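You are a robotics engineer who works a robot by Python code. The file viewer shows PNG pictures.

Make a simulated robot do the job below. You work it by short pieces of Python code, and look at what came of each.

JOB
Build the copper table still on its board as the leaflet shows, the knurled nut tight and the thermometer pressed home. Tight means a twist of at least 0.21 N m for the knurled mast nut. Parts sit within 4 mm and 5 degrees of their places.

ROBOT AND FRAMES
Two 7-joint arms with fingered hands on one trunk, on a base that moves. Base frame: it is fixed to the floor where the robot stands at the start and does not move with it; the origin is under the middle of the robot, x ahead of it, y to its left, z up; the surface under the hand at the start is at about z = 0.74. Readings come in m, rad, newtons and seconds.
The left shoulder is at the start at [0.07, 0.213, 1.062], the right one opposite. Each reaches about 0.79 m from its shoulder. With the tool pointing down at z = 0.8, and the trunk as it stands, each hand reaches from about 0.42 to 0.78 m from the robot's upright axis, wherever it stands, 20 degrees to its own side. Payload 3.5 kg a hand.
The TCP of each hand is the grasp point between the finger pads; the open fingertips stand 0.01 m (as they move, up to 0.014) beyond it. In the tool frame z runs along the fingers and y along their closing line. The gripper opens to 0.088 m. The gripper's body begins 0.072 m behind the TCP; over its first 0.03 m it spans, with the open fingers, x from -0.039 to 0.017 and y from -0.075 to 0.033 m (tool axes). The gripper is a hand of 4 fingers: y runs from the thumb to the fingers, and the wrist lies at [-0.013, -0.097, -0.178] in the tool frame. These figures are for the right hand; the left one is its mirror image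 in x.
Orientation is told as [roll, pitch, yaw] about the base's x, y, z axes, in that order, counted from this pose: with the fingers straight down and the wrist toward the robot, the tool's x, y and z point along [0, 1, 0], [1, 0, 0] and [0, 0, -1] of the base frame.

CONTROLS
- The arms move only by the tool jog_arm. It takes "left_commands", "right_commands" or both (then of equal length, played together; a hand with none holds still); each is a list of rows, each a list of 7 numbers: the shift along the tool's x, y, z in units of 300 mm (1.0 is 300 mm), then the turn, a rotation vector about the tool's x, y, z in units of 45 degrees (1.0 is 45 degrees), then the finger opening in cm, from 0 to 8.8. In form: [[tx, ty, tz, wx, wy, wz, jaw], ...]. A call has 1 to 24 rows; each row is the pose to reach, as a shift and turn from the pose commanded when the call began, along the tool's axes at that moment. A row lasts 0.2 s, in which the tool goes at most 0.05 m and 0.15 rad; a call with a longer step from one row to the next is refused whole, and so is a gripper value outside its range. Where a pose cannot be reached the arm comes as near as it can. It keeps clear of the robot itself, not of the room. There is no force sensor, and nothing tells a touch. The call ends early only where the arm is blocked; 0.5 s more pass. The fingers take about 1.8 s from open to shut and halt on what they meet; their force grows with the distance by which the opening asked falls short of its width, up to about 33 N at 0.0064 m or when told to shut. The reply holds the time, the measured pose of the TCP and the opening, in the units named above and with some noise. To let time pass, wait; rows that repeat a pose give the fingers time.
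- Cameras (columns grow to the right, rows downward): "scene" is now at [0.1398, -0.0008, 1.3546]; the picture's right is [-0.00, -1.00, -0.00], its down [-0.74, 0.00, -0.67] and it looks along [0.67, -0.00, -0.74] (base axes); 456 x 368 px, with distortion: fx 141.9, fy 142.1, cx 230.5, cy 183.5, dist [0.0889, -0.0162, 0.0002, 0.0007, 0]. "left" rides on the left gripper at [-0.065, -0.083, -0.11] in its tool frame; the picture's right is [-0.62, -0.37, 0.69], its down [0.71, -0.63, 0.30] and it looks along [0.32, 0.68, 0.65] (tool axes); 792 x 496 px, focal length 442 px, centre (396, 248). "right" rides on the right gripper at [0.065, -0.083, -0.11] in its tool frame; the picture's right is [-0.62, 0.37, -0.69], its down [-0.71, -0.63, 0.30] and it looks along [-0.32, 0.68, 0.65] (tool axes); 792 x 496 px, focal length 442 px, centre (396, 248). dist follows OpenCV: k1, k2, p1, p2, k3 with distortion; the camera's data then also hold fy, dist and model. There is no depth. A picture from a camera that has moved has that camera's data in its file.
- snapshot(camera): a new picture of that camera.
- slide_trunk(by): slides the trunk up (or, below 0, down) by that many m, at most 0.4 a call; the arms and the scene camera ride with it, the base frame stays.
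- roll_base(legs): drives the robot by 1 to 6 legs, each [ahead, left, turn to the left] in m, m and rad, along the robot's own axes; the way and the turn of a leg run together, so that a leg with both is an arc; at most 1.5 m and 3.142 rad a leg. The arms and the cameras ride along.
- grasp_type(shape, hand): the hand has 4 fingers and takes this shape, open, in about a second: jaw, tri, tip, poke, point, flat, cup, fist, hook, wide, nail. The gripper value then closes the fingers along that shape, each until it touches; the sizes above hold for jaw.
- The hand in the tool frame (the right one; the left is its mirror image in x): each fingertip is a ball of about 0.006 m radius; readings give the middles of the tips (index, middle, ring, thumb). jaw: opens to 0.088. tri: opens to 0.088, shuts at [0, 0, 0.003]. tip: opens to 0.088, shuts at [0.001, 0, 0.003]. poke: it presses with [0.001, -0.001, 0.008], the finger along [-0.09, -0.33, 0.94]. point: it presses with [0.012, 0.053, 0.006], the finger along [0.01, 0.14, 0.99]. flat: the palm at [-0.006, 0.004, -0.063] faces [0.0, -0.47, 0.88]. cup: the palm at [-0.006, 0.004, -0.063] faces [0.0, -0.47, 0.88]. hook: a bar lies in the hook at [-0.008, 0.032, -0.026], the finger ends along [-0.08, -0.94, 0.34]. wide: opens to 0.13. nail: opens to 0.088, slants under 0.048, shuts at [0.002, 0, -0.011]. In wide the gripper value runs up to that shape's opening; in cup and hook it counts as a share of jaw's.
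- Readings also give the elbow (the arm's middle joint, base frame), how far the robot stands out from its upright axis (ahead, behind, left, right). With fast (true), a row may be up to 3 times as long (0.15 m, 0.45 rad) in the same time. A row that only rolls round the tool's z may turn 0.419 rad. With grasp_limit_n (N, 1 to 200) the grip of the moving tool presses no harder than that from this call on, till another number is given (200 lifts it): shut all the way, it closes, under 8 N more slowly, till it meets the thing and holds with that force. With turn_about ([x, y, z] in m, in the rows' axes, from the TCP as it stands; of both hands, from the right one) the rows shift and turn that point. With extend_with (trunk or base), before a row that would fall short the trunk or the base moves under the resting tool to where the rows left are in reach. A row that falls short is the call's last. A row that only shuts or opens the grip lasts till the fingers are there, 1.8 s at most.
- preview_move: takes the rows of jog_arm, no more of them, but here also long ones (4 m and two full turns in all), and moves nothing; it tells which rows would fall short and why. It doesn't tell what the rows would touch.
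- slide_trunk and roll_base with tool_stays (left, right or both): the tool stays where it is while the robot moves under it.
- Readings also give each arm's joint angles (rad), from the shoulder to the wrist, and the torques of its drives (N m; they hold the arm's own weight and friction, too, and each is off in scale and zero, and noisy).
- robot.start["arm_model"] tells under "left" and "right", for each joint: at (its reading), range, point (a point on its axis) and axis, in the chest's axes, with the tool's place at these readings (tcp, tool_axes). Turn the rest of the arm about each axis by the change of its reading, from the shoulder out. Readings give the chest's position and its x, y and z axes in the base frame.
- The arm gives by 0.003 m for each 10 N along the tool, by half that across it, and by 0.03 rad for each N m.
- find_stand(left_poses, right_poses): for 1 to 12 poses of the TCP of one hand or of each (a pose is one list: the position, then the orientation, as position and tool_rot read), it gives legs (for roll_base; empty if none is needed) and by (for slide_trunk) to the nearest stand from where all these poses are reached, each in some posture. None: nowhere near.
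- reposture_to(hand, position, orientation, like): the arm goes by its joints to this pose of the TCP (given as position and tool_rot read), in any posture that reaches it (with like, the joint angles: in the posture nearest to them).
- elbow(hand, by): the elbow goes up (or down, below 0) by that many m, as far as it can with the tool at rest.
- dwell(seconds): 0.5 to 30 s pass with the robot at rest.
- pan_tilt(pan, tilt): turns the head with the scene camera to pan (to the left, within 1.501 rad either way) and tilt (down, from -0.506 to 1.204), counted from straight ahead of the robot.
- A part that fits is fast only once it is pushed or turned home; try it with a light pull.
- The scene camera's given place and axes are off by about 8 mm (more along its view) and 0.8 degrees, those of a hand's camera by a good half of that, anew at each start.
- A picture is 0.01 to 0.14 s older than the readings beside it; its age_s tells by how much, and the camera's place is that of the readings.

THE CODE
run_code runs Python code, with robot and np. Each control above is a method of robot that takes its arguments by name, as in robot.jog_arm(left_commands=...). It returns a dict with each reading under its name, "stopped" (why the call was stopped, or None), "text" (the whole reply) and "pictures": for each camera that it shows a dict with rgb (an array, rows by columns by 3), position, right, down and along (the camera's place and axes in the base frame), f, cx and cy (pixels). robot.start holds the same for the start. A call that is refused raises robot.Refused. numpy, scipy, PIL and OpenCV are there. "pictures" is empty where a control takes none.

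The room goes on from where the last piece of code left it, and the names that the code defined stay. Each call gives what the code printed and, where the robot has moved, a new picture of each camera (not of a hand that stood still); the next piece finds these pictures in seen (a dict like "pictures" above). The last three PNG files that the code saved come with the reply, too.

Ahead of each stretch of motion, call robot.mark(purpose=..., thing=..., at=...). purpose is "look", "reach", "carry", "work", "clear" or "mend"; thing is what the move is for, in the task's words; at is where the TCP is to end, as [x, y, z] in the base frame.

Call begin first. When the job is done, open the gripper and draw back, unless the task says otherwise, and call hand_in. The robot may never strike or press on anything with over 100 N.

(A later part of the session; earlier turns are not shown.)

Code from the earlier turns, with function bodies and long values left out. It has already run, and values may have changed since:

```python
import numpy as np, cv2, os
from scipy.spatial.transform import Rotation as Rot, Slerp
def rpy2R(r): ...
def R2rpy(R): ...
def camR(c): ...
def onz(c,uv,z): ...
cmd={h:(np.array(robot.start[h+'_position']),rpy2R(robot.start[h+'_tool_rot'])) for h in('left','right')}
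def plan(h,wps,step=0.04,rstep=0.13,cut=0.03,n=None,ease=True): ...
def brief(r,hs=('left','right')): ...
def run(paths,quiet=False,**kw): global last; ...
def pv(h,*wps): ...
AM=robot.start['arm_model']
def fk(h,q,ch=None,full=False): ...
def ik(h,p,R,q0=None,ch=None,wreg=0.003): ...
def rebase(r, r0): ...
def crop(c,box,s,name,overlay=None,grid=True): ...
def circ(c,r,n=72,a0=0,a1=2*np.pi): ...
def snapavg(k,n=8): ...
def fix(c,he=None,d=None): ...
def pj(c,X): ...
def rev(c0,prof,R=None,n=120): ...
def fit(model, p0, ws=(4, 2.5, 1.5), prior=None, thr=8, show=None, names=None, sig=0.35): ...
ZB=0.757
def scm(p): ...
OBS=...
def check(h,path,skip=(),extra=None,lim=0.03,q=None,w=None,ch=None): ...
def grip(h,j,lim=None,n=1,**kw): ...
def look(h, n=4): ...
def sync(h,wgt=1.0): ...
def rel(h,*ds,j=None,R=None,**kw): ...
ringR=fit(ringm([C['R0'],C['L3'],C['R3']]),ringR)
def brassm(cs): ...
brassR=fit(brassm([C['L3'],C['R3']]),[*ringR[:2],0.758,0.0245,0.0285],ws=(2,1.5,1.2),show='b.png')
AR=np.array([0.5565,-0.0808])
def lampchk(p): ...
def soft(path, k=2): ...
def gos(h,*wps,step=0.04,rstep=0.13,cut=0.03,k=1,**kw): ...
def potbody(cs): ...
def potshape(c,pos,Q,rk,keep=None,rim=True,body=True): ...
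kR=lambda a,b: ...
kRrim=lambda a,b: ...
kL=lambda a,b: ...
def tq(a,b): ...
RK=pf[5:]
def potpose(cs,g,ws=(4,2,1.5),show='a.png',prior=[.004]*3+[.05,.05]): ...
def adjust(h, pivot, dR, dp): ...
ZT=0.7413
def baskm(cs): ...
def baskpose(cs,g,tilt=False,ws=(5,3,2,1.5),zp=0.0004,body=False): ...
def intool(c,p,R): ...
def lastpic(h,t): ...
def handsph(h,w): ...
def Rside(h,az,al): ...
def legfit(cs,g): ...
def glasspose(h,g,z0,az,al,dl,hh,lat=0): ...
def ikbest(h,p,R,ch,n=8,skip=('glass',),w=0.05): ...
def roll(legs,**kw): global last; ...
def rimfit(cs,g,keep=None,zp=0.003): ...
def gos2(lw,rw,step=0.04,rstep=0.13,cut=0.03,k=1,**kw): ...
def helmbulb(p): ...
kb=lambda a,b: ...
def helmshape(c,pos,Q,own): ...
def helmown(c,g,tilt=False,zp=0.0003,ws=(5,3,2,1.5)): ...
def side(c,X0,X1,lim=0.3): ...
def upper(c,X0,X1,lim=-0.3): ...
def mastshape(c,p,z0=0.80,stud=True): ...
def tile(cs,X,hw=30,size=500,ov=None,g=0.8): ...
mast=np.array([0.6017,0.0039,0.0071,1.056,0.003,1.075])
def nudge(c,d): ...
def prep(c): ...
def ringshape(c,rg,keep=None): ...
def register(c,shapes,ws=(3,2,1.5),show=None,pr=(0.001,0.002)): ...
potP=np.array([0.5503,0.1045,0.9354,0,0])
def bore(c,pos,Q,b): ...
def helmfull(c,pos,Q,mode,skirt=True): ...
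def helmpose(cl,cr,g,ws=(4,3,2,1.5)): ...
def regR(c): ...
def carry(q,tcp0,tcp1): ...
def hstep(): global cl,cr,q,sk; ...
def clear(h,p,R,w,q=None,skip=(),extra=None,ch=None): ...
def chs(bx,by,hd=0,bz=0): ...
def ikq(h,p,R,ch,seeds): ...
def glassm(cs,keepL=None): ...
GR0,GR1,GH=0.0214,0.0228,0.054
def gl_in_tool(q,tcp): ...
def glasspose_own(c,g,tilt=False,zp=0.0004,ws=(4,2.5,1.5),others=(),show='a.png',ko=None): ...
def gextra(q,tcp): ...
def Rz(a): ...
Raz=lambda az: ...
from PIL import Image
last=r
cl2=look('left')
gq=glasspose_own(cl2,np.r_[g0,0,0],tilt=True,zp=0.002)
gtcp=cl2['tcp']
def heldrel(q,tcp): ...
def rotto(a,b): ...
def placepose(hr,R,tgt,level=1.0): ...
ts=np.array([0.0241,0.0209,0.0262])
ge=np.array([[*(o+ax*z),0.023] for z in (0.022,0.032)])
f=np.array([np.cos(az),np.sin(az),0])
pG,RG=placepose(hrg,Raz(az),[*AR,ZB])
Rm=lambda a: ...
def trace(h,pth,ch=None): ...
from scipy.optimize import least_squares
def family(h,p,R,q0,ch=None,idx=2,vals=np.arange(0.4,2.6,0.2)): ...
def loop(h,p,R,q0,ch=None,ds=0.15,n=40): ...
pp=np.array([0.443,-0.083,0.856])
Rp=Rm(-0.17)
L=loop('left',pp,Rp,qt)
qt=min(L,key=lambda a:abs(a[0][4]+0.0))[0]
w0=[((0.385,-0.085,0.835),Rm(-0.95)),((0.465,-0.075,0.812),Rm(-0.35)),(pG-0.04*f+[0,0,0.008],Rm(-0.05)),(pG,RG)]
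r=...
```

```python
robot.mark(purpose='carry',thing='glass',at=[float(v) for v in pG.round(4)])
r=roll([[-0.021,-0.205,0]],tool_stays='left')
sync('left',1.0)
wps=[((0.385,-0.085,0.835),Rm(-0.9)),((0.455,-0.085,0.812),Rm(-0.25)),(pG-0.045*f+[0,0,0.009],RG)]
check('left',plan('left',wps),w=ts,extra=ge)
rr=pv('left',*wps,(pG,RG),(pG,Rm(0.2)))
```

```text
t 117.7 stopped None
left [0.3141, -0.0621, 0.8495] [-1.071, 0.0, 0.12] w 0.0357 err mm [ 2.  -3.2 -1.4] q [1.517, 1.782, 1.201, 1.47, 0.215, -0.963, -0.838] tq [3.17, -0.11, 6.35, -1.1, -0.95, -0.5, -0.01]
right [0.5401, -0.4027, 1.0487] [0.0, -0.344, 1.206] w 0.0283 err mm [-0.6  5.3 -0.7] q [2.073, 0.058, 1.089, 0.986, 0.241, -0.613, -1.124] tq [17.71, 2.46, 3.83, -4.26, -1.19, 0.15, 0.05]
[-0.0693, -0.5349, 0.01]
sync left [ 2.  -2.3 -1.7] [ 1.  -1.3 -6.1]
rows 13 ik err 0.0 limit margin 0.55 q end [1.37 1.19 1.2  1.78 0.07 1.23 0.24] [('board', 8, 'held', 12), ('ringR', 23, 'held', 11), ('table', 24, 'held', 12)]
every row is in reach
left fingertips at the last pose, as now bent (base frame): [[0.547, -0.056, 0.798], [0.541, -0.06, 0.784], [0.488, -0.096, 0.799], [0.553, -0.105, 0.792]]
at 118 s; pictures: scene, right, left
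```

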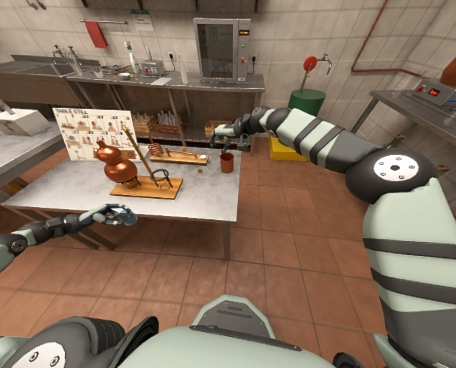

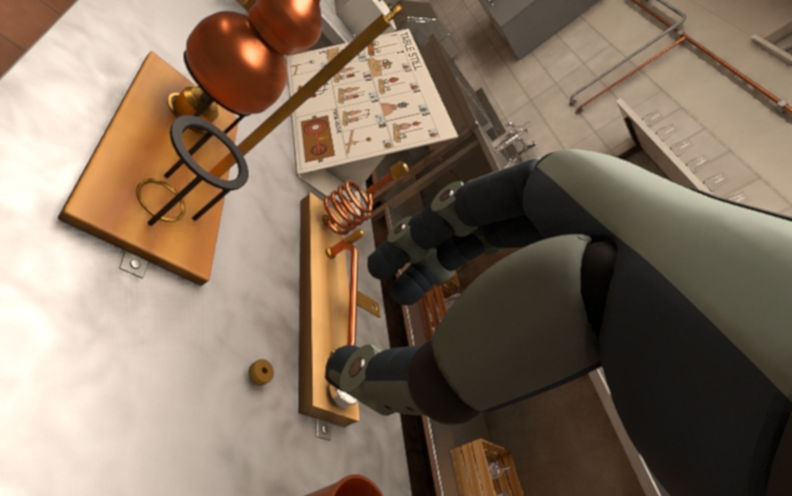

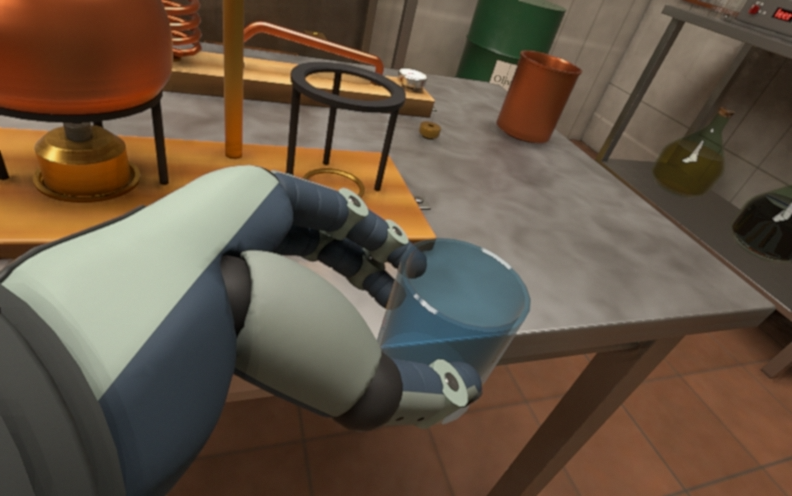

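```python
wps[-1]=(pG-0.04*f+[0,0,0.009],RG)
r=gos('left',*wps)
cl=look('left');cr=look('right');sync('left',0)
gq2=glasspose_own(cl,carry(gq,gtcp,cl['tcp']),tilt=True,zp=0.002);gl_in_tool(gq2,cl['tcp'])
```

```text
t 121.4 stopped None
left [0.5057, -0.0816, 0.8026] [-1.104, 0.007, 1.601] w 0.0347 err mm [ 0.2 -0.7  2.2] q [1.489, 1.164, 1.079, 1.768, 0.187, 1.216, 0.384] tq [9.72, 0.09, 6.26, 0.01, -0.68, 0.5, 0.07]
sync left [-0.2 -0.5  2.5] [1.5 1.6 0.6]
fit [ 0.5172 -0.0799  0.7664  0.0207  0.0605] sd mm [0.51 0.74 0.5  5.43 3.46] med [(67, 0.39), (20, 0.29)]
glass ahead of tips 11.4 sideways (tool y) 0.4 tip height 35.2 tilt [1.2 3.5]
at 121 s; pictures: scene, left, a.png
```

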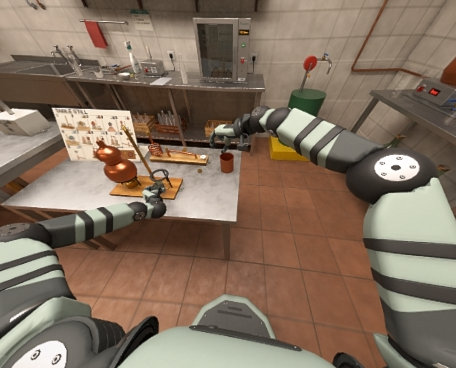

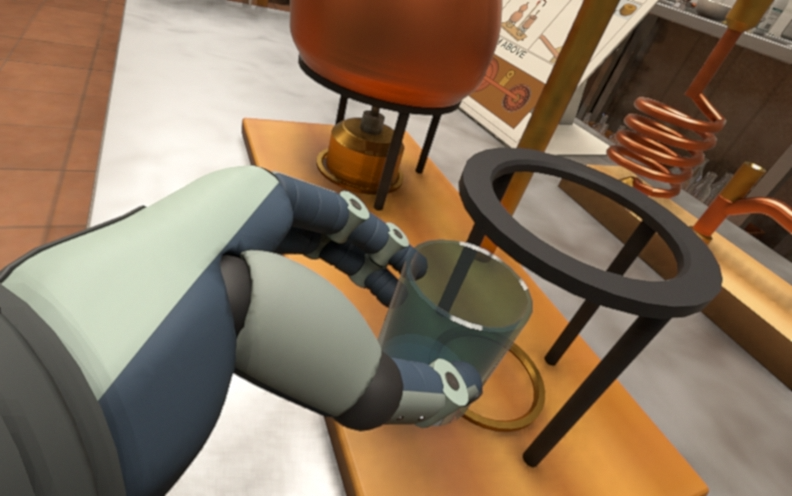

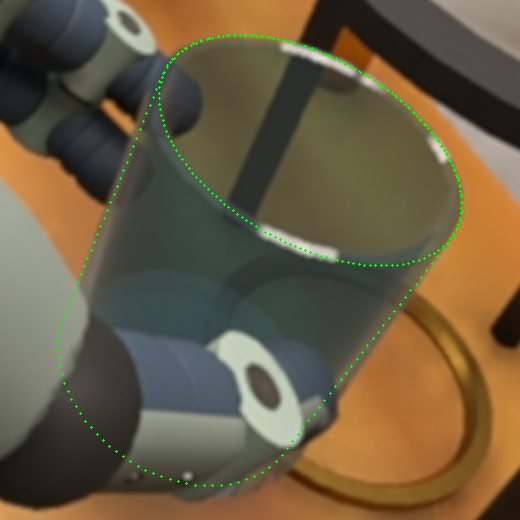

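```python
LEG=[np.array(AR[:2])+np.array(d)*1e-3 for d in((40.3,1.8),(-1.9,-40),(-4.8,40.1))]
def legshape(c,i,z0=0.762,z1=0.84,keep=None):
    x,y=LEG[i];s=side(c,[x,y,0.76],[x,y,0.84]);return [(c,rev((x,y),[(z0,0.003),(z1,0.003)],n=24),s if keep is None else (lambda a,b:s(a,b)&keep(a,b)))]
def regL(c,show='b.png'):
    return register(c,lambda c:ringshape(c,ringR)+legshape(c,1)+legshape(c,0,z1=0.79)+[(c,circ(brassR[:3],brassR[4]),lambda a,b:(b[:,0]>0.2)|(b[:,1]>0.9))],show=show,pr=(0.003,0.004))
clr=regL(cl);print('shift L',(onz(cl,pj(clr,brassR[:3])[0],brassR[2])-brassR[:3])*1e3)
crr=register(cr,lambda c:ringshape(c,ringR)+mastshape(c,mast,0.86)+legshape(c,1)+potshape(c,potP[:3],np.eye(3),RK,lambda a,b:b@[0.7,-0.7]<0.3,rim=False),pr=(0.003,0.004))
print('shift R',(onz(cr,pj(crr,brassR[:3])[0],brassR[2])-brassR[:3])*1e3)
X=rev(gq2[:3],[(0,GR0),(GH,GR1)],tq(*gq2[3:5]))
u=pj(crr,X);print(u.min(0),u.max(0))
im=Image.fromarray(crr['rgb']).crop((70,110,230,250)).resize((960,840),Image.BICUBIC)
from PIL import ImageDraw
d=ImageDraw.Draw(im)
for a in u[::3]:
    x,y=(a-[70,110]+0.5)*6;d.ellipse([x-1,y-1,x+1,y+1],fill=(0,255,0))
im.save('c.png')
```

```text
fit [ 0.0019 -0.0008  0.0006 -0.0062 -0.0035 -0.0063] sd mm [0.08 0.06 0.05 0.29 0.45 0.46] med [(140, 0.35), (125, 1.2), (131, 0.39), (40, 0.34), (73, 0.4)]
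shift L [-1.5706  0.432   0.    ]
fit [ 0.0003  0.0011 -0.0016 -0.001  -0.0003 -0.0006] sd mm [0.27 0.3  0.4  0.56 0.57 0.31] med [(92, 0.14), (67, 0.26), (131, 0.19), (11, 1.1), (50, 0.16), (48, 0.68)]
shift R [0.1284 2.5268 0.    ]
[109.7842 126.216 ] [183.3347 191.0704]
at 121 s; pictures: b.png, c.png
```

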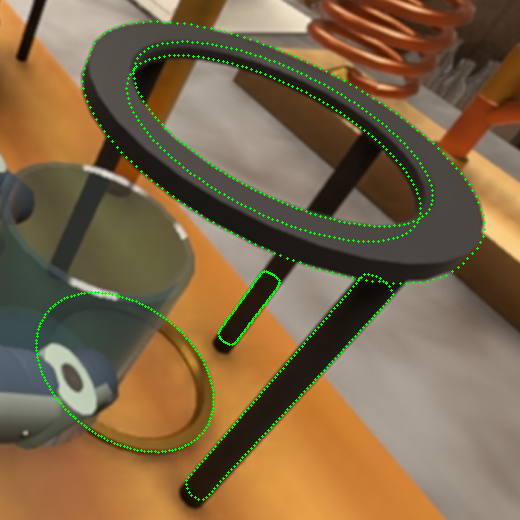

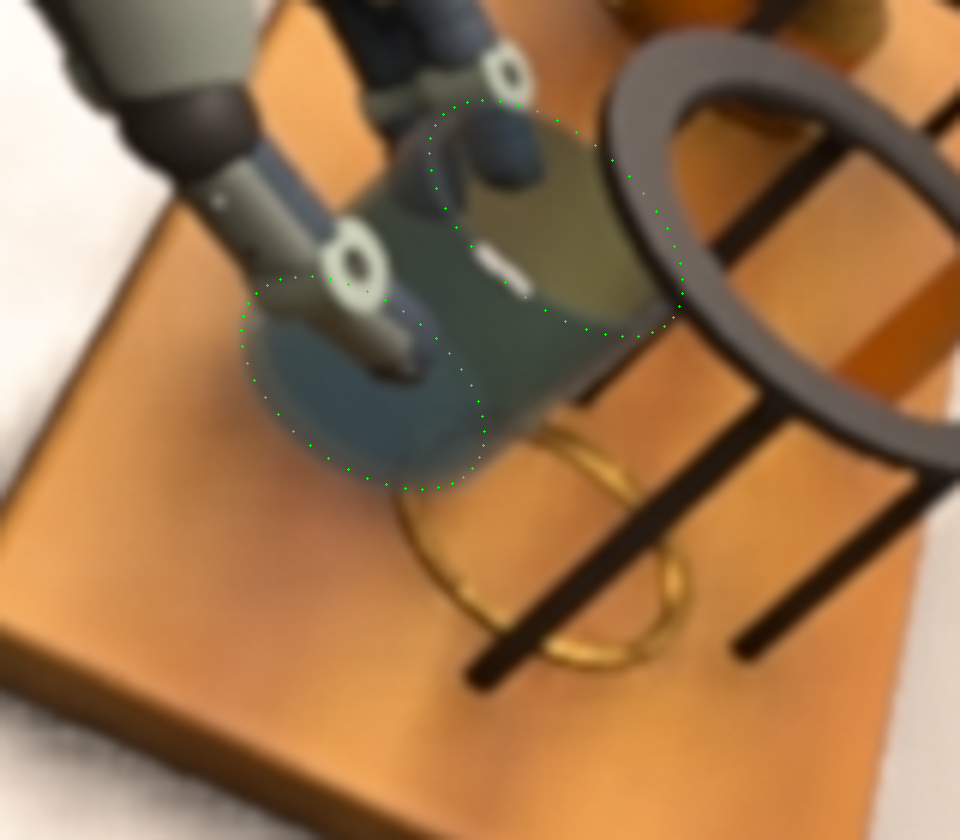

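```python
prep(clr);prep(crr)
gq3=glasspose_own(clr,gq2,tilt=True,zp=0.002,others=(crr,),ko=lambda a,b:(b[:,1]>0.2)&(a[:,0]<170)|((b[:,1]<-0.5)&(a[:,0]>128)&(a[:,0]<142)))
# TCP as the registered camera implies it
def tcp_of(c0,c1):
    M0,M1=camR(c0),camR(c1);D=M1@M0.T;p,R=c0['tcp'];return c1['position']+D@(p-c0['position']),D@R
tL=tcp_of(cl,clr);print((tL[0]-cl['tcp'][0])*1e3)
gl_in_tool(gq3,tL)
hr=heldrel(gq3,tL)
pT,RT=placepose(hr,tL[1],[*AR,ZB],level=0.8)
print(pT,R2rpy(RT),last['left_fingertips'])
tsn=np.abs(np.array(last['left_fingertips'])[[0,1,3],1])
for dw in(0,0.003): check('left',[(pT-f*d+[0,0,0.005*(dw==0)],RT,0) for d in (0.03,0.02,0.01,0.0)],w=tsn+dw,lim=0.025)
```

```text
fit [ 0.5173 -0.0826  0.7677 -0.006   0.0557] sd mm [0.13 0.11 0.09 1.21 1.93] med [(65, 0.58), (20, 0.27), (35, 0.41)]
[ 1.5637 -0.3193  0.0257]
glass ahead of tips 9.7 sideways (tool y) -1.1 tip height 33.9 tilt [-0.3  3.2]
[ 0.5445 -0.0801  0.7918] [-1.1498  0.013   1.6054] [[-0.0067, 0.0224, 0.0038], [0.0069, 0.021, 0.0029], [0.021, -0.0044, -0.0568], [-0.0004, -0.0262, 0.0031]]
rows 4 ik err 0.0 limit margin 0.79 q end [1.45 1.04 1.09 1.58 0.16 1.16 0.42] [('legR3', 6, 'middle', 3), ('legR2', 7, 'thumb', 3), ('ringR', 18, 'index', 3), ('board', 21, 'ring', 1)]
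rows 4 ik err 0.0 limit margin 0.79 q end [1.44 1.03 1.08 1.56 0.14 1.15 0.42] [('legR3', 4, 'index', 3), ('legR2', 4, 'thumb', 3), ('board', 16, 'ring', 1), ('ringR', 22, 'index', 3)]
at 121 s; pictures: a.png
```

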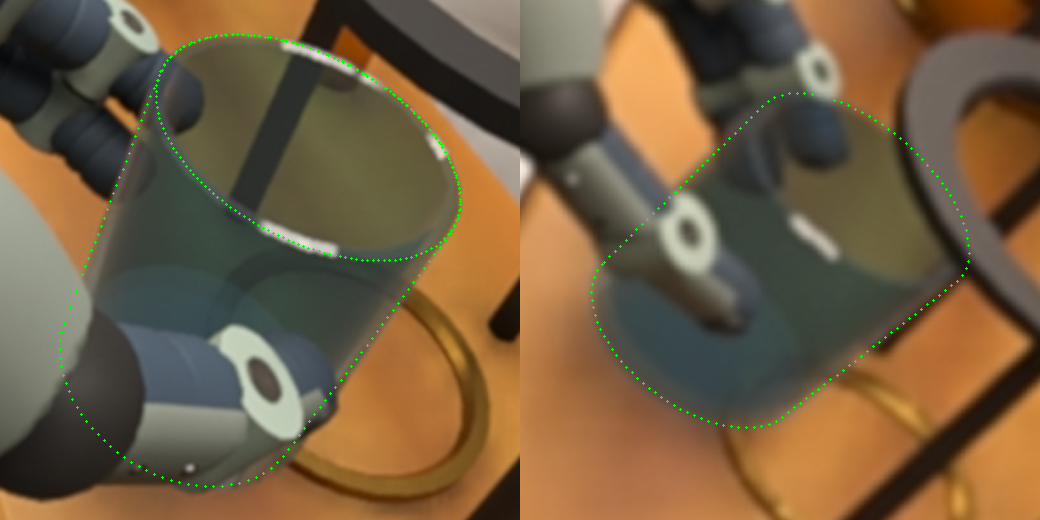

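```python
dp=pT-tL[0];dR=RT@tL[1].T;p0,Q=cmd['left'];pC=p0+dp;RC=dR@Q
Rh=lambda s:Rot.from_rotvec(s*Rot.from_matrix(dR).as_rotvec()).as_matrix()@Q
z0=-dp[2]
rows=[(p0+s*dp*[1,1,0]+[0,0,dz-z0],Rh(min(1,s*1.3)),0) for s,dz in((0.15,z0),(0.45,0.009),(0.75,0.0075),(0.95,0.006),(1,0.004))]
r=run({'left':rows})
cl=look('left');cr=look('right');sync('left',0)
clr=register(cl,lambda c:ringshape(c,ringR)[:1]+legshape(c,1)+[(c,circ(brassR[:3],brassR[4]),lambda a,b:(b[:,0]>0.5)&(b[:,1]>0.3))],show='b.png',pr=(0.003,0.004))
crr=register(cr,lambda c:ringshape(c,ringR)+mastshape(c,mast,0.86)+legshape(c,1)+potshape(c,potP[:3],np.eye(3),RK,lambda a,b:b@[0.7,-0.7]<0.3,rim=False),pr=(0.003,0.004))
crop(crr,(100,130,230,250),7,'c.png',[circ(brassR[:3],brassR[3]),(circ([*AR,ZB+0.004],GR0),(255,0,0))]);print(r['left_fingertips'])
```

```text
t 122.9 stopped None
left [0.5445, -0.079, 0.7947] [-1.152, 0.007, 1.601] w 0.0346 err mm [1.4 0.3 1.5] q [1.464, 1.044, 1.054, 1.587, 0.117, 1.157, 0.407] tq [12.16, 1.04, 5.63, -0.28, -0.88, 0.47, -0.06]
sync left [ 0.6 -0.2  1.3] [-0.5 -1.6  0.4]
fit [ 0.0011 -0.0006  0.0004 -0.0019 -0.0043  0.0008] sd mm [0.11 0.1  0.11 0.63 0.79 0.6 ] med [(125, 0.26), (132, 0.62), (4, 0.98)]
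fit [ 0.0001  0.0015 -0.0017 -0.0004 -0.     -0.0005] sd mm [0.27 0.31 0.44 0.56 0.58 0.31] med [(81, 0.32), (68, 0.28), (132, 0.2), (11, 1.09), (50, 0.07), (48, 0.61)]
[[-0.0067, 0.0224, 0.0038], [0.0069, 0.021, 0.0029], [0.021, -0.0044, -0.0568], [-0.0004, -0.0262, 0.0031]]
at 123 s; pictures: scene, left, b.png, c.png
```

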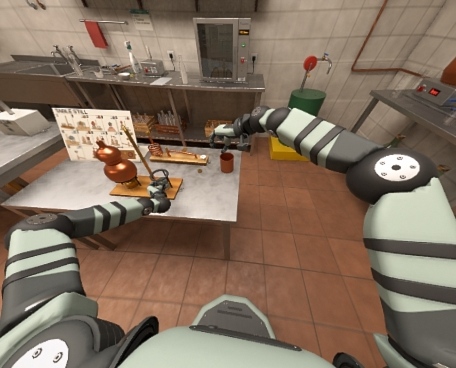

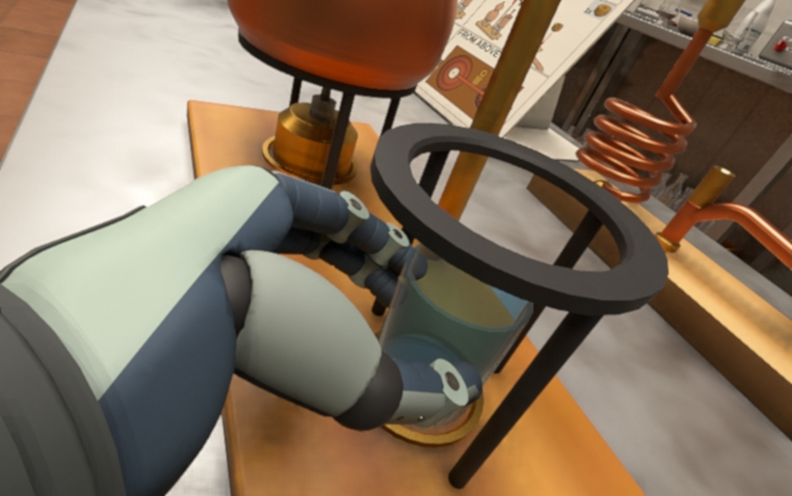

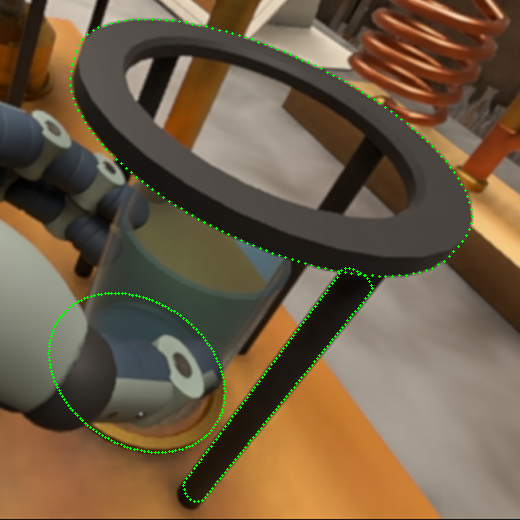

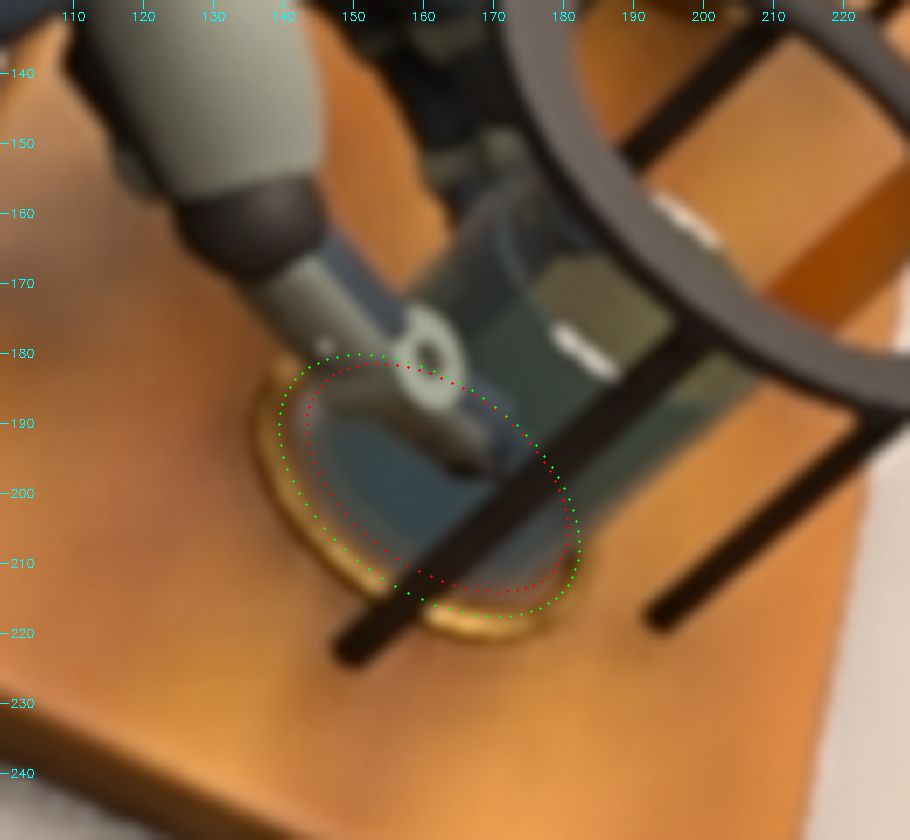

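```python
check('left',[(pT-f*d,RT,0) for d in (0.0,0.01,0.03)],w=0.042,lim=0.02)
r=rel('left',(0,0,-0.003),(0,0,-0.0048))
cl=look('left');sync('left',0)
robot.mark(purpose='clear',thing='glass',at=[0.47,-0.082,0.80])
r=grip('left',4.2)
cl=look('left');cr=look('right')
crr=register(cr,lambda c:ringshape(c,ringR)+mastshape(c,mast,0.86)+legshape(c,1)+potshape(c,potP[:3],np.eye(3),RK,lambda a,b:b@[0.7,-0.7]<0.3,rim=False),pr=(0.003,0.004))
crop(crr,(100,130,230,250),7,'c.png',[(rev([*AR,ZB],[(0,GR0),(GH,GR1)],np.eye(3))[::2],(255,0,0))]);
```

```text
rows 3 ik err 0.0 limit margin 0.79 q end [1.49 1.1  0.99 1.69 0.06 1.21 0.39] [('legR3', 3, 'index', 0), ('legR2', 6, 'thumb', 0), ('board', 16, 'ring', 0)]
t 123.7 stopped None
left [0.5434, -0.0783, 0.7917] [-1.153, 0.008, 1.599] w 0.0346 err mm [0.3 1.  3.3] q [1.459, 1.035, 1.045, 1.58, 0.105, 1.157, 0.41] tq [10.02, 0.07, 4.6, -0.04, -0.45, 0.17, -0.08]
sync left [-0.7 -0.1  2.9] [-1.2 -3.2  0.2]
t 125.0 stopped None
left [0.5421, -0.0796, 0.7901] [-1.153, 0.007, 1.601] w 0.0422 err mm [-1.  -0.3  1.7] q [1.459, 1.037, 1.044, 1.581, 0.105, 1.157, 0.41] tq [11.56, 0.77, 5.61, -0.57, -0.71, 0.39, -0.03]
[[-0.0075, 0.0263, 0.0037], [0.0064, 0.0257, 0.0027], [0.0206, -0.0059, -0.0493], [-0.0003, -0.0287, 0.0031]]
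fit [ 0.0002  0.001  -0.0014 -0.0008 -0.0002 -0.0006] sd mm [0.27 0.31 0.42 0.57 0.59 0.31] med [(81, 0.16), (67, 0.27), (132, 0.21), (11, 1.16), (50, 0.05), (48, 0.7)]
at 125 s; pictures: scene, left, c.png
```

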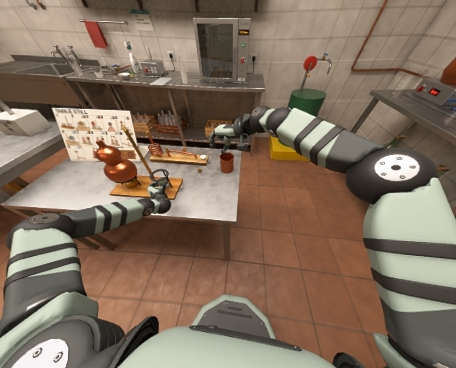

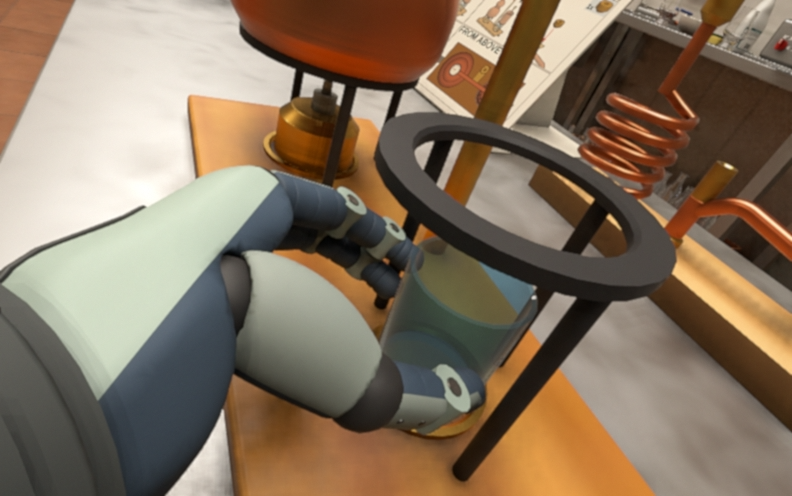

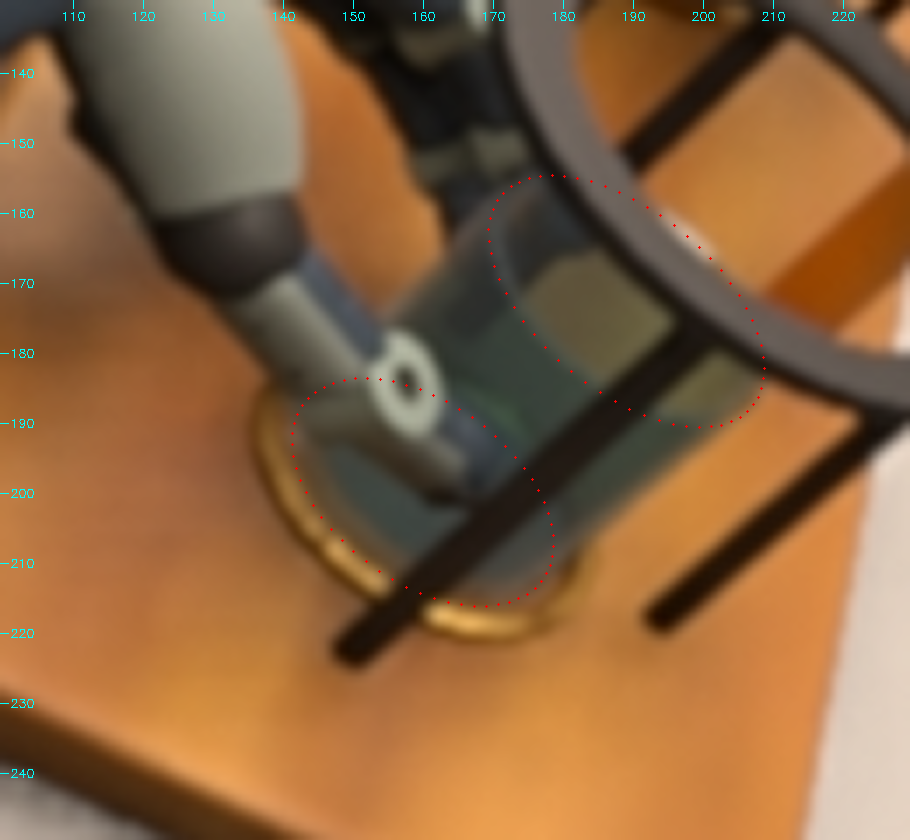

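```python
OBS['glass']=(AR[0],AR[1],0,0.0228,ZB,ZB+GH)
p0,Q=cmd['left']
wl=[(p0-0.03*f,Q),(p0-0.075*f+[0,0,0.012],Q),((0.425,-0.085,0.93),Rot.from_matrix([Q,rpy2R([0,0,-0.2])]).mean(weights=[.6,.4]).as_matrix(),3.2),((0.43,-0.10,1.10),rpy2R([0,0,-0.2]),3.2)]
wr=[((0.585,-0.42,1.0),rpy2R([0,0,0.3]),2.8)]
pl=plan('left',wl,cut=0.02);ql=check('left',pl)
qr=check('right',plan('right',wr))
pv('left',*wl);pv('right',*wr)
for s in np.linspace(0,1,7):
    ch=chs(-0.069+0.194*s,-0.535+0.455*s,0.006,0.004);qr,e,m=ik('right',wr[0][0],wr[0][1],qr,ch)
    o=clear('left',np.array(wl[-1][0])+s*np.array([0.194,0.455,0]),wl[-1][1],0.032,ql,ch=ch);k=min(o,key=lambda k:o[k][0])
    print(qr.round(2),round(e,4),round(m,2),k,o[k])
```

```text
rows 19 ik err 0.0 limit margin 0.19 q end [ 2.75  0.95  0.75  1.29  1.27 -0.51 -1.46] [('glass', 11, 'thumb', 0), ('board', 12, 'ring', 0), ('legR3', 17, 'index', 0), ('legR2', 22, 'thumb', 0), ('table', 28, 'ring', 0)]
rows 9 ik err 0.013 limit margin 0.01 q end [ 2.13 -0.39  0.62  0.64  0.6  -0.66 -0.33] []
every row is in reach
left fingertips at the last pose, as now bent (base frame): [[0.455, -0.113, 1.097], [0.457, -0.099, 1.098], [0.428, -0.079, 1.15], [0.401, -0.095, 1.098]]
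right hand would fall short: row 5, 6 (row 5: the arm would meet the robot's body; short by 0.006 m and 0.087 rad; the last pose is in reach with the trunk moved by 0.1 m; with extend_with the robot looks for a place from which the rows are in reach)
right fingertips at the last pose, as now bent (base frame): [[0.601, -0.404, 0.997], [0.605, -0.418, 0.997], [0.585, -0.439, 1.047], [0.564, -0.423, 0.997]]
[ 2.12 -0.39  0.63  0.65  0.61 -0.65 -0.34] 0.0148 0.01 mast (np.float64(0.15852587712259686), 'middle')
[ 2.31 -0.14  0.72  1.13  0.59 -0.47 -0.32] 0.0 0.26 mast (np.float64(0.09718441982594854), 'middle')
[ 2.45  0.11  0.7   1.5   0.56 -0.33 -0.34] 0.0 0.51 mast (np.float64(0.07691879428377854), 'middle')
[ 2.57  0.33  0.62  1.75  0.54 -0.26 -0.42] 0.0 0.39 helmtop (np.float64(0.07100000000000017), 'index')
[ 2.71  0.54  0.5   1.92  0.54 -0.24 -0.56] 0.0 0.25 helmtop (np.float64(0.10321364943092562), 'index')
[ 2.77  0.89  0.58  1.98  0.82 -0.23 -0.83] 0.0 0.19 helm (np.float64(0.16615770949505973), 'index')
[ 2.77  1.24  0.78  1.95  1.18 -0.22 -1.14] 0.0 0.19 helm (np.float64(0.234767966281501), 'index')
at 125 s; pictures: scene
```

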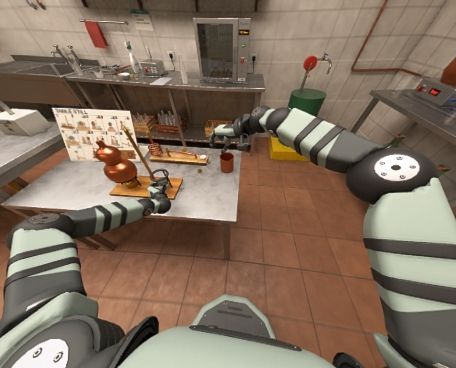

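```python
K={'canG':('right',(0.765,-0.402,0.83),0.0),'canP':('right',(0.5565,-0.081,0.95),0.25),'coilG':('left',(0.811,0.078,0.92),0),'coilH':('left',(0.5565,-0.081,1.135),-0.6),'coilP':('left',(0.5565,-0.081,1.01),-0.6),
'pipeGr':('right',(0.817,-0.06,0.815),0.034),'pipePr':('right',(0.553,0.04,1.07),0.034),'pipeGl':('left',(0.817,-0.06,0.815),0.034),'pipePl':('left',(0.553,0.04,1.07),0.034),
'nutG':('right',(0.718,-0.232,0.75),0.3),'nutP':('right',(0.602,0.004,1.07),0.6),'thG':('right',(0.822,-0.231,0.786),0.3),'thH':('right',(0.55,0.104,1.16),0.3)}
def marg(h,p,R,ch):
    lo,hi=np.array(AM[h]['range']).T
    def g(q):
        a,b=fk(h,q,ch);return np.r_[a-p,0.3*Rot.from_matrix(b@R.T).as_rotvec(),0.002*((q-(lo+hi)/2)/(hi-lo)*2)**3]
    o=least_squares(g,[2.2,0.6,0.5,1.4,0.4,-0.3,-0.5],bounds=(lo,hi),max_nfev=40);q=o.x
    return np.linalg.norm(o.fun[:6]),np.minimum(q-lo,hi-q).min(),q
print(' '*18,*[k.rjust(6) for k in K])
for bx,by in((0.12,-0.08),(0.15,-0.15),(0.15,-0.08),(0.15,0.0)):
    for bz in(0,0.1,0.2):
        o=[marg(h,np.array(p),rpy2R([0,0,y]),chs(bx,by,0,bz)) for h,p,y in K.values()]
        print(f'{bx:5} {by:6} {bz:4} ',*[(f'{m:6.2f}' if e<0.002 else f'  x{e*1e3:3.0f}') for e,m,q in o])
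```

```text
canG   canP  coilG  coilH  coilP pipeGr pipePr pipeGl pipePl   nutG   nutP    thG    thH
 0.12  -0.08    0    0.89   0.41   0.60   0.33   0.50   0.02   0.15   0.16   0.20   0.93   0.48   0.65   x  5
 0.12  -0.08  0.1    1.04   0.39   0.64   0.50   0.39   x  6   0.13   0.04   0.23   0.84   0.50   0.52   0.06
 0.12  -0.08  0.2    0.85   0.49   0.62   0.41   0.42   x 39   0.07   x 29   0.18   0.70   0.49   x 27   0.06
 0.15  -0.15    0    0.79   0.38   0.72   0.28   0.28   x 17   x 15   0.53   0.11   0.81   0.28   0.61   x 46
 0.15  -0.15  0.1    0.98   0.28   0.82   0.33   0.16   x  9   x 15   0.52   0.06   0.76   0.29   0.54   x 35
 0.15  -0.15  0.2    0.88   0.24   0.82   0.18   0.19   x 42   x 23   0.31   0.00   0.63   0.27   x  9   x 36
 0.15  -0.08    0    0.87   0.31   0.68   0.30   0.39   0.21   0.18   0.33   0.16   0.83   0.48   0.77   0.01
 0.15  -0.08  0.1    1.07   0.28   0.72   0.44   0.28   0.10   0.13   0.29   0.12   0.85   0.52   0.69   0.09
 0.15  -0.08  0.2    1.01   0.40   0.72   0.29   0.31   x 16   0.04   x  5   0.06   0.76   0.48   x  3   0.05
 0.15    0.0    0    0.89   0.15   0.49   0.31   0.51   0.49   0.23   x  6   0.19   0.84   0.46   0.89   0.16
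 0.15    0.0  0.1    1.16   0.12   0.53   0.49   0.48   0.46   0.38   x 17   0.27   0.96   0.50   0.81   0.33
 0.15    0.0  0.2    0.88   0.24   0.52   0.50   0.44   0.18   0.26   x 43   0.22   0.89   0.45   x  5   0.31
at 125 s; pictures: none, as the robot has not moved
```

```python
for P,rpy in (((0.56,-0.47,1.03),(0,0,0.5)),((0.57,-0.48,1.02),(0,-0.2,0.45)),((0.58,-0.50,1.0),(0,-0.15,0.3))):
    wr=[(P,rpy2R(rpy),2.8)];qr=check('right',plan('right',wr));pv('right',*wr)
    for s in np.linspace(0,1,5):
        ch=chs(-0.069+0.219*s,-0.535+0.505*s,0.006,0.104);qr,e,m=ik('right',np.array(P)+[0,0,0.1],wr[0][1],qr,ch);print('   ',qr.round(2),round(e,4),round(m,2))
r=robot.find_stand(right_poses=[[*map(float,p),0,0,float(y)] for h,p,y in K.values() if h=='right'],left_poses=[[*map(float,p),0,0,float(y)] for k,(h,p,y) in K.items() if k.startswith('coil')]);print(r['text'])
```

```text
rows 7 ik err 0.0 limit margin 0.25 q end [ 2.2  -0.15  0.92  0.85  0.76 -0.57 -0.72] []
every row is in reach
right fingertips at the last pose, as now bent (base frame): [[0.573, -0.451, 1.027], [0.58, -0.463, 1.027], [0.564, -0.488, 1.078], [0.541, -0.477, 1.028]]
    [ 2.2  -0.16  0.91  0.83  0.76 -0.58 -0.72] 0.0 0.24
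    [ 2.4   0.33  0.93  1.51  0.74 -0.36 -0.71] 0.0 0.57
    [ 2.6   0.73  0.81  1.82  0.8  -0.35 -0.89] 0.0 0.37
    [ 2.77  1.14  0.8   1.86  1.12 -0.4  -1.27] 0.0 0.2
    [ 2.96  1.34  0.71  1.58  1.46 -0.46 -1.79] 0.0127 0.01
rows 7 ik err 0.0 limit margin 0.45 q end [ 2.2   0.05  1.03  1.19  0.7  -0.15 -0.65] []
every row is in reach
right fingertips at the last pose, as now bent (base frame): [[0.584, -0.462, 1.021], [0.591, -0.474, 1.021], [0.565, -0.502, 1.066], [0.551, -0.486, 1.013]]
    [ 2.19  0.04  1.03  1.18  0.7  -0.15 -0.65] 0.0 0.44
    [ 2.35  0.49  0.99  1.71  0.69 -0.04 -0.69] 0.0 0.61
    [ 2.53  0.93  0.89  1.97  0.76 -0.08 -0.91] 0.0 0.44
    [ 2.72  1.37  0.89  1.97  1.07 -0.22 -1.29] 0.0 0.24
    [ 2.17  1.61  1.68  1.68  1.46 -0.32 -1.8 ] 0.0001 0.01
rows 9 ik err 0.0 limit margin 0.41 q end [ 2.17  0.    1.01  1.13  0.79 -0.14 -0.56] []
every row is in reach
right fingertips at the last pose, as now bent (base frame): [[0.597, -0.484, 1.001], [0.601, -0.498, 1.001], [0.573, -0.521, 1.046], [0.56, -0.503, 0.995]]
    [ 2.16 -0.01  1.01  1.12  0.79 -0.15 -0.56] 0.0 0.4
    [ 2.33  0.45  0.97  1.67  0.77 -0.01 -0.58] 0.0 0.64
    [ 2.5   0.89  0.86  1.94  0.82 -0.01 -0.8 ] 0.0 0.46
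    [ 2.7   1.34  0.84  1.95  1.08 -0.11 -1.2 ] 0.0 0.26
    [ 2.31  1.61  1.48  1.68  1.43 -0.2  -1.71] 0.0001 0.03
legs: [[0.3, 0.525, 0.0], [0.0, 0.0, -0.262]]
by: 0.1
at 125 s; pictures: scene
```

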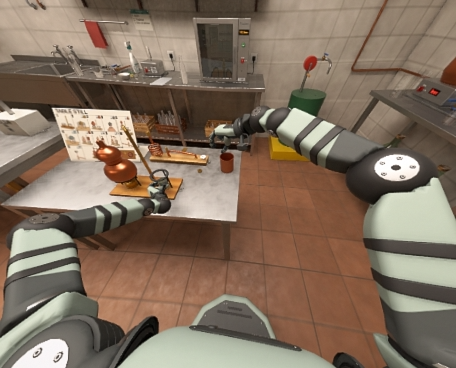

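```python
p0,Q=cmd['left'];Rd=rpy2R([0,-0.1,-0.15])
wl=[(p0-0.03*f,Q),(p0-0.075*f+[0,0,0.012],Q),((0.435,-0.11,0.89),Rot.from_matrix([Q,Rd]).mean(weights=[.6,.4]).as_matrix(),3.2),((0.435,-0.16,0.98),Rd,3.2)]
wr=[((0.56,-0.62,1.0),rpy2R([0,-0.15,0.55]),2.8),((0.49,-0.905,0.875),rpy2R([0,0,0.0]),2.8)]
ql=check('left',plan('left',wl,cut=0.02));qr=check('right',plan('right',wr))
a=pv('left',*wl);b=pv('right',*wr)
for s in np.linspace(0,1,9):
    ch=chs(-0.069+0.219*s,-0.535+0.505*s,0.006,0.104);out=[]
    for h,w,q in(('left',wl,ql),('right',wr,qr)):
        o=clear(h,np.array(w[-1][0])+[0,0,0.1]+s*np.array([0.219,0.505,0]),w[-1][1],0.032,q,ch=ch);k=min(o,key=lambda k:o[k][0]);out+=[k,round(o[k][0]*1e3),o[k][1]]
    print(out)
# base nose from the scene picture
cs=fix(snapavg('scene',2))
for z in(0.15,0.25,0.35): print(z,[ (onz(cs,px,z)[:2]-last['robot x, y, heading'][:2]).round(2) for px in((230,294),(245,297),(268,318),(273,332))])
print(onz(cs,(227,260),0),onz(cs,(238,220),0.74))
```

```text
rows 18 ik err 0.0 limit margin 0.33 q end [ 2.5   1.27  0.96  1.85  1.09 -0.03 -1.15] [('glass', 11, 'thumb', 0), ('board', 12, 'ring', 0), ('legR3', 18, 'index', 0), ('legR2', 22, 'thumb', 0), ('table', 28, 'ring', 0)]
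rows 15 ik err 0.0 limit margin 0.53 q end [ 2.33  1.01  0.61  1.68  0.7   0.02 -0.93] []
every row is in reach
left fingertips at the last pose, as now bent (base frame): [[0.461, -0.172, 0.98], [0.462, -0.158, 0.981], [0.427, -0.139, 1.029], [0.407, -0.157, 0.975]]
every row is in reach
right fingertips at the last pose, as now bent (base frame): [[0.511, -0.896, 0.875], [0.511, -0.91, 0.875], [0.485, -0.924, 0.925], [0.47, -0.903, 0.875]]
['mast', 192, 'ring', 'table', 386, 'index']
['mast', 129, 'middle', 'table', 334, 'index']
['mast', 71, 'middle', 'table', 289, 'index']
['mast', 44, 'middle', 'table', 253, 'index']
['helmtop', 51, 'thumb', 'table', 230, 'index']
['helmtop', 62, 'thumb', 'can', 204, 'index']
['helm', 113, 'thumb', 'can', 153, 'index']
['helm', 165, 'thumb', 'can', 120, 'index']
['leaflet', 203, 'middle', 'can', 114, 'index']
0.15 [array([0.26, 0.03]), array([ 0.26, -0.07]), array([ 0.19, -0.21]), array([ 0.13, -0.23])]
0.25 [array([0.25, 0.03]), array([ 0.25, -0.06]), array([ 0.18, -0.19]), array([ 0.13, -0.21])]
0.35 [array([0.24, 0.03]), array([ 0.24, -0.05]), array([ 0.18, -0.17]), array([ 0.13, -0.19])]
[ 0.422  -0.4464  0.    ] [ 0.4095 -0.5101  0.74  ]
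at 125 s; pictures: scene
```

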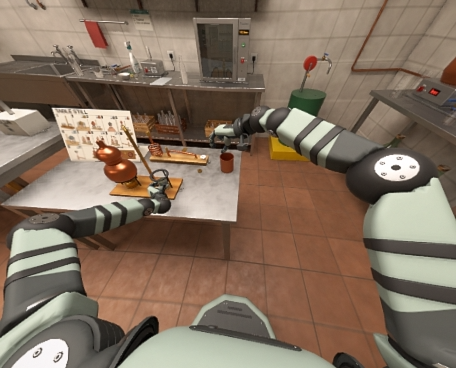

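```python
robot.mark(purpose='clear',thing='glass',at=[0.435,-0.16,0.98])
r=gos2(wl,wr,cut=0.02)
cl=look('left');L22=cl
robot.mark(purpose='reach',thing='cooler can',at=[0.765,-0.402,0.835])
r0=last;r=robot.slide_trunk(by=0.1);last=r;rebase(r,r0);brief(r);print(r['chest position'])
r=roll([[0.224,0.503,-0.01]])
```

```text
t 129.9 stopped None
left [0.4358, -0.1611, 0.9809] [-0.002, -0.105, -0.151] w 0.0312 err mm [ 0.8 -1.1  0.9] q [2.592, 1.267, 0.855, 1.855, 1.054, -0.049, -1.138] tq [7.4, -8.31, 6.38, -1.95, -0.95, 0.11, -0.01]
right [0.4909, -0.9041, 0.8787] [-0.004, -0.001, 0.003] w 0.0283 err mm [0.9 0.9 3.7] q [2.36, 0.988, 0.583, 1.691, 0.702, 0.021, -0.915] tq [12.3, -6.79, 5.15, -2.7, -0.86, 0.18, 0.04]
t 131.7 stopped None
left [0.4364, -0.1622, 1.08] [0.004, -0.101, -0.15] w 0.0312 err mm [-0.2 -2.2 -0.6] q [2.578, 1.265, 0.867, 1.857, 1.061, -0.04, -1.138] tq [8.2, -9.07, 6.84, -1.9, -0.73, 0.0, 0.04]
right [0.4906, -0.9032, 0.9761] [-0.004, 0.0, 0.003] w 0.0283 err mm [-0.9  1.8  0.4] q [2.342, 1.002, 0.611, 1.688, 0.717, 0.03, -0.927] tq [12.81, -6.34, 5.35, -2.44, -0.75, 0.1, 0.06]
[-0.0674, -0.5349, 1.1662]
t 135.3 stopped None
left [0.6595, 0.3378, 1.0807] [0.001, -0.101, -0.161] w 0.0312 err mm [-0.  -0.8 -0.4] q [2.58, 1.265, 0.869, 1.855, 1.065, -0.045, -1.14] tq [8.2, -8.55, 6.76, -1.37, -0.72, 0.14, -0.02]
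right [0.7073, -0.4051, 0.9781] [-0.008, 0.0, -0.007] w 0.0283 err mm [0.1 1.9 1.6] q [2.344, 1.002, 0.611, 1.691, 0.719, 0.03, -0.925] tq [12.86, -5.89, 5.16, -2.33, -0.74, 0.26, 0.05]
[0.1481, -0.0327, 0.001]
at 135 s; pictures: scene, right, left
```

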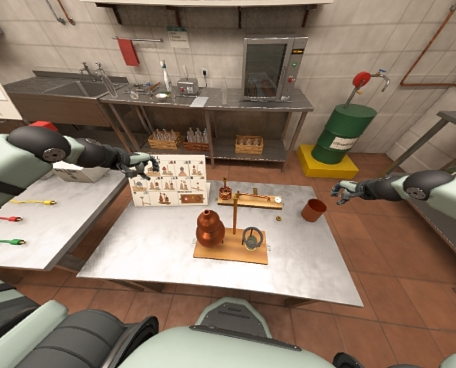

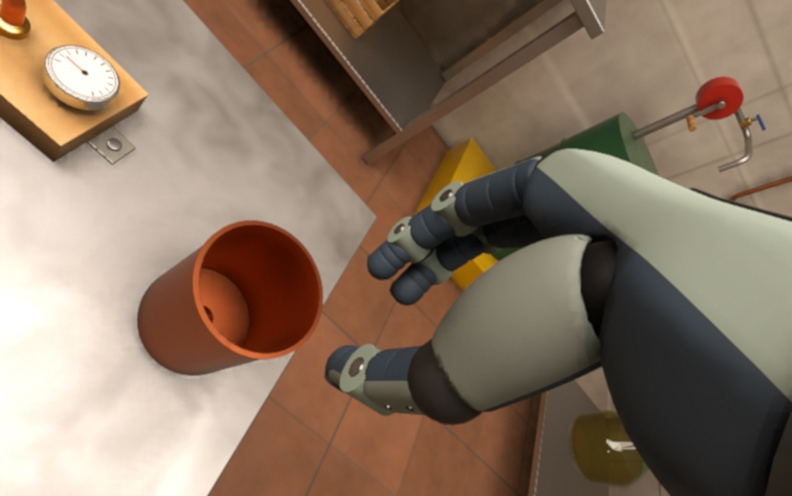

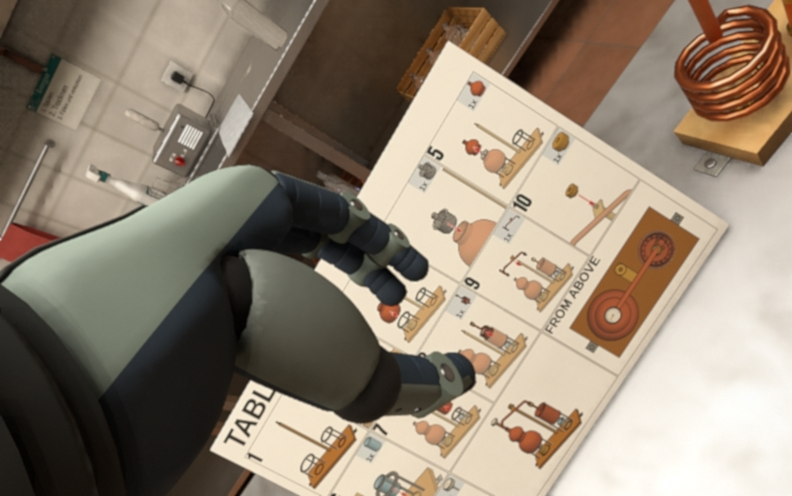

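```python
cr=look('right');R23=cr;cl=look('left');L23=cl
a=crop(cr,(120,200,340,390),4,None,[circ([0.765,-0.402,0.851],0.042)])
b=crop(cl2,(480,30,600,160),6,None,[circ([0.765,-0.402,0.851],0.042)])
H=max(a.shape[0],b.shape[0]);pad=lambda x:np.pad(x,((0,H-x.shape[0]),(0,0),(0,0)))
Image.fromarray(np.hstack([pad(a),pad(b)])).save('a.png')
```

```text
at 135 s; pictures: a.png
```

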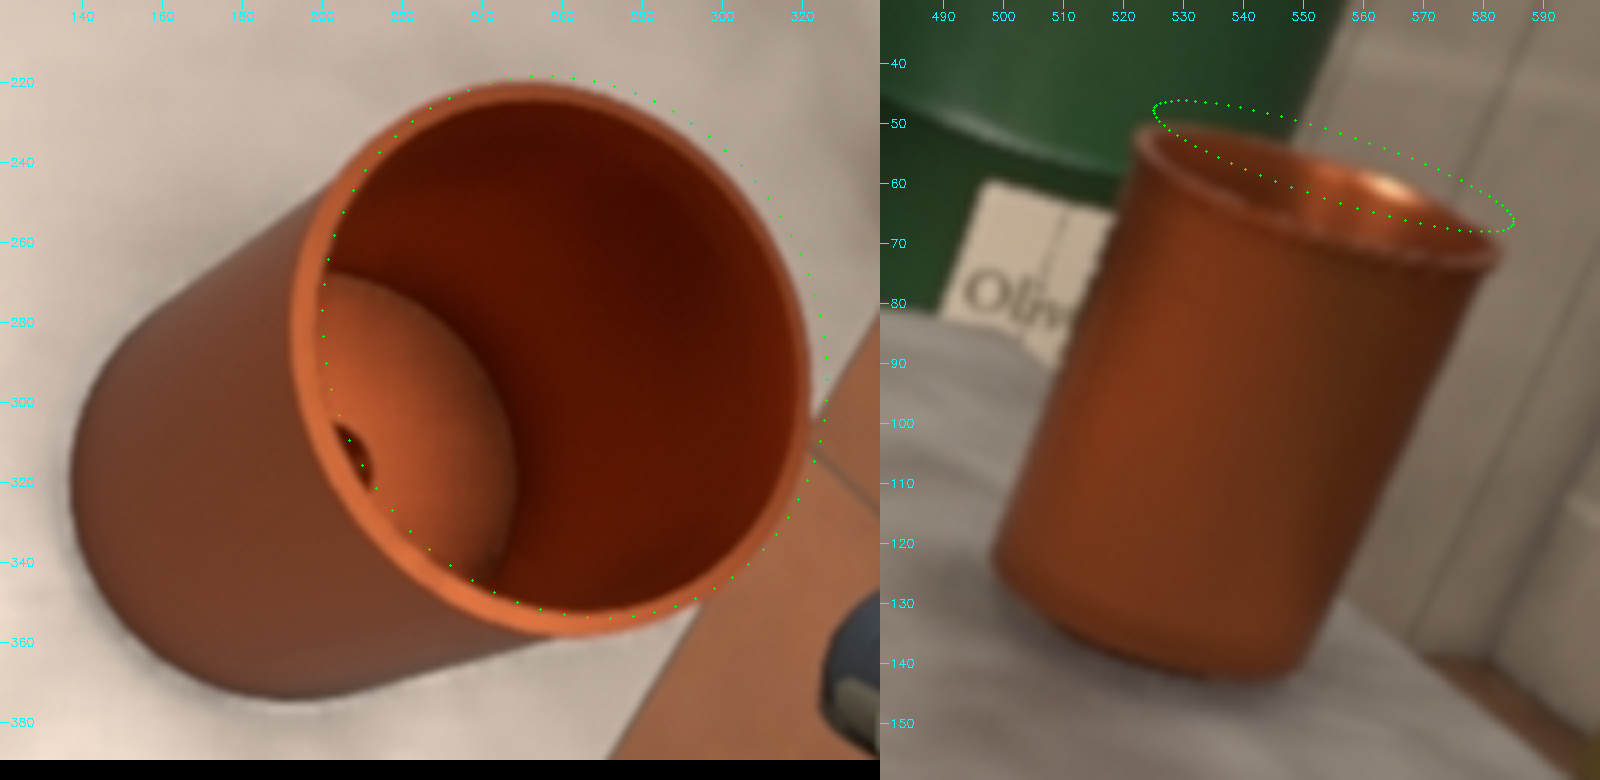

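```python
cl2r=register(cl2,lambda c:ringshape(c,ringR)[:1]+legshape(c,1)+mastshape(c,mast,0.79,stud=False),pr=(0.002,0.002));prep(cr);prep(cl2r)
def canprof(p): 
    rb,rr,H,rf,hf=p;return [(0,rf),(hf,rb),(H-0.004,rb)],[(H-0.003,rr),(H-0.0003,rr)]
def canm(p):
    b,t=canprof(p[2:7]);c0=[p[0],p[1],ZT];o=[]
    X=rev(c0,b);T=rev(c0,t)
    o+=[(cr,X,lambda a,b:(a[:,0]<195)|((a[:,1]>358)&(a[:,0]<245))),(cr,T,lambda a,b:b@[0.8,-0.45]>-0.35),(cr,circ([p[0],p[1],ZT+p[4]],p[7]),lambda a,b:b@[0.8,-0.45]<0)]
    o+=[(cl2r,X,lambda a,b:(a[:,1]>80)),(cl2r,T,lambda a,b:(b[:,1]<0))]
    return o
cp=fit(canm,[0.763,-0.400,0.0405,0.0425,0.104,0.029,0.008,0.0395],ws=(6,4,2.5,1.5),prior=[.01,.01,.003,.003,.01,.002,.003,.003],thr=4,show='a.png')
```

```text
fit [ 0.0004 -0.0017 -0.0001 -0.0004  0.0002 -0.0012] sd mm [0.22 0.19 0.23 0.53 0.52 0.43] med [(101, 0.22), (63, 0.17), (33, 0.24)]
fit [ 0.7642 -0.4017  0.0416  0.0433  0.1048  0.0333  0.005   0.0402] sd mm [0.09 0.04 0.05 0.04 0.14 0.33 0.24 0.04] med [(69, 0.07), (91, 0.08), (76, 0.19), (69, 0.39), (28, 0.63)]
at 135 s; pictures: a.png
```

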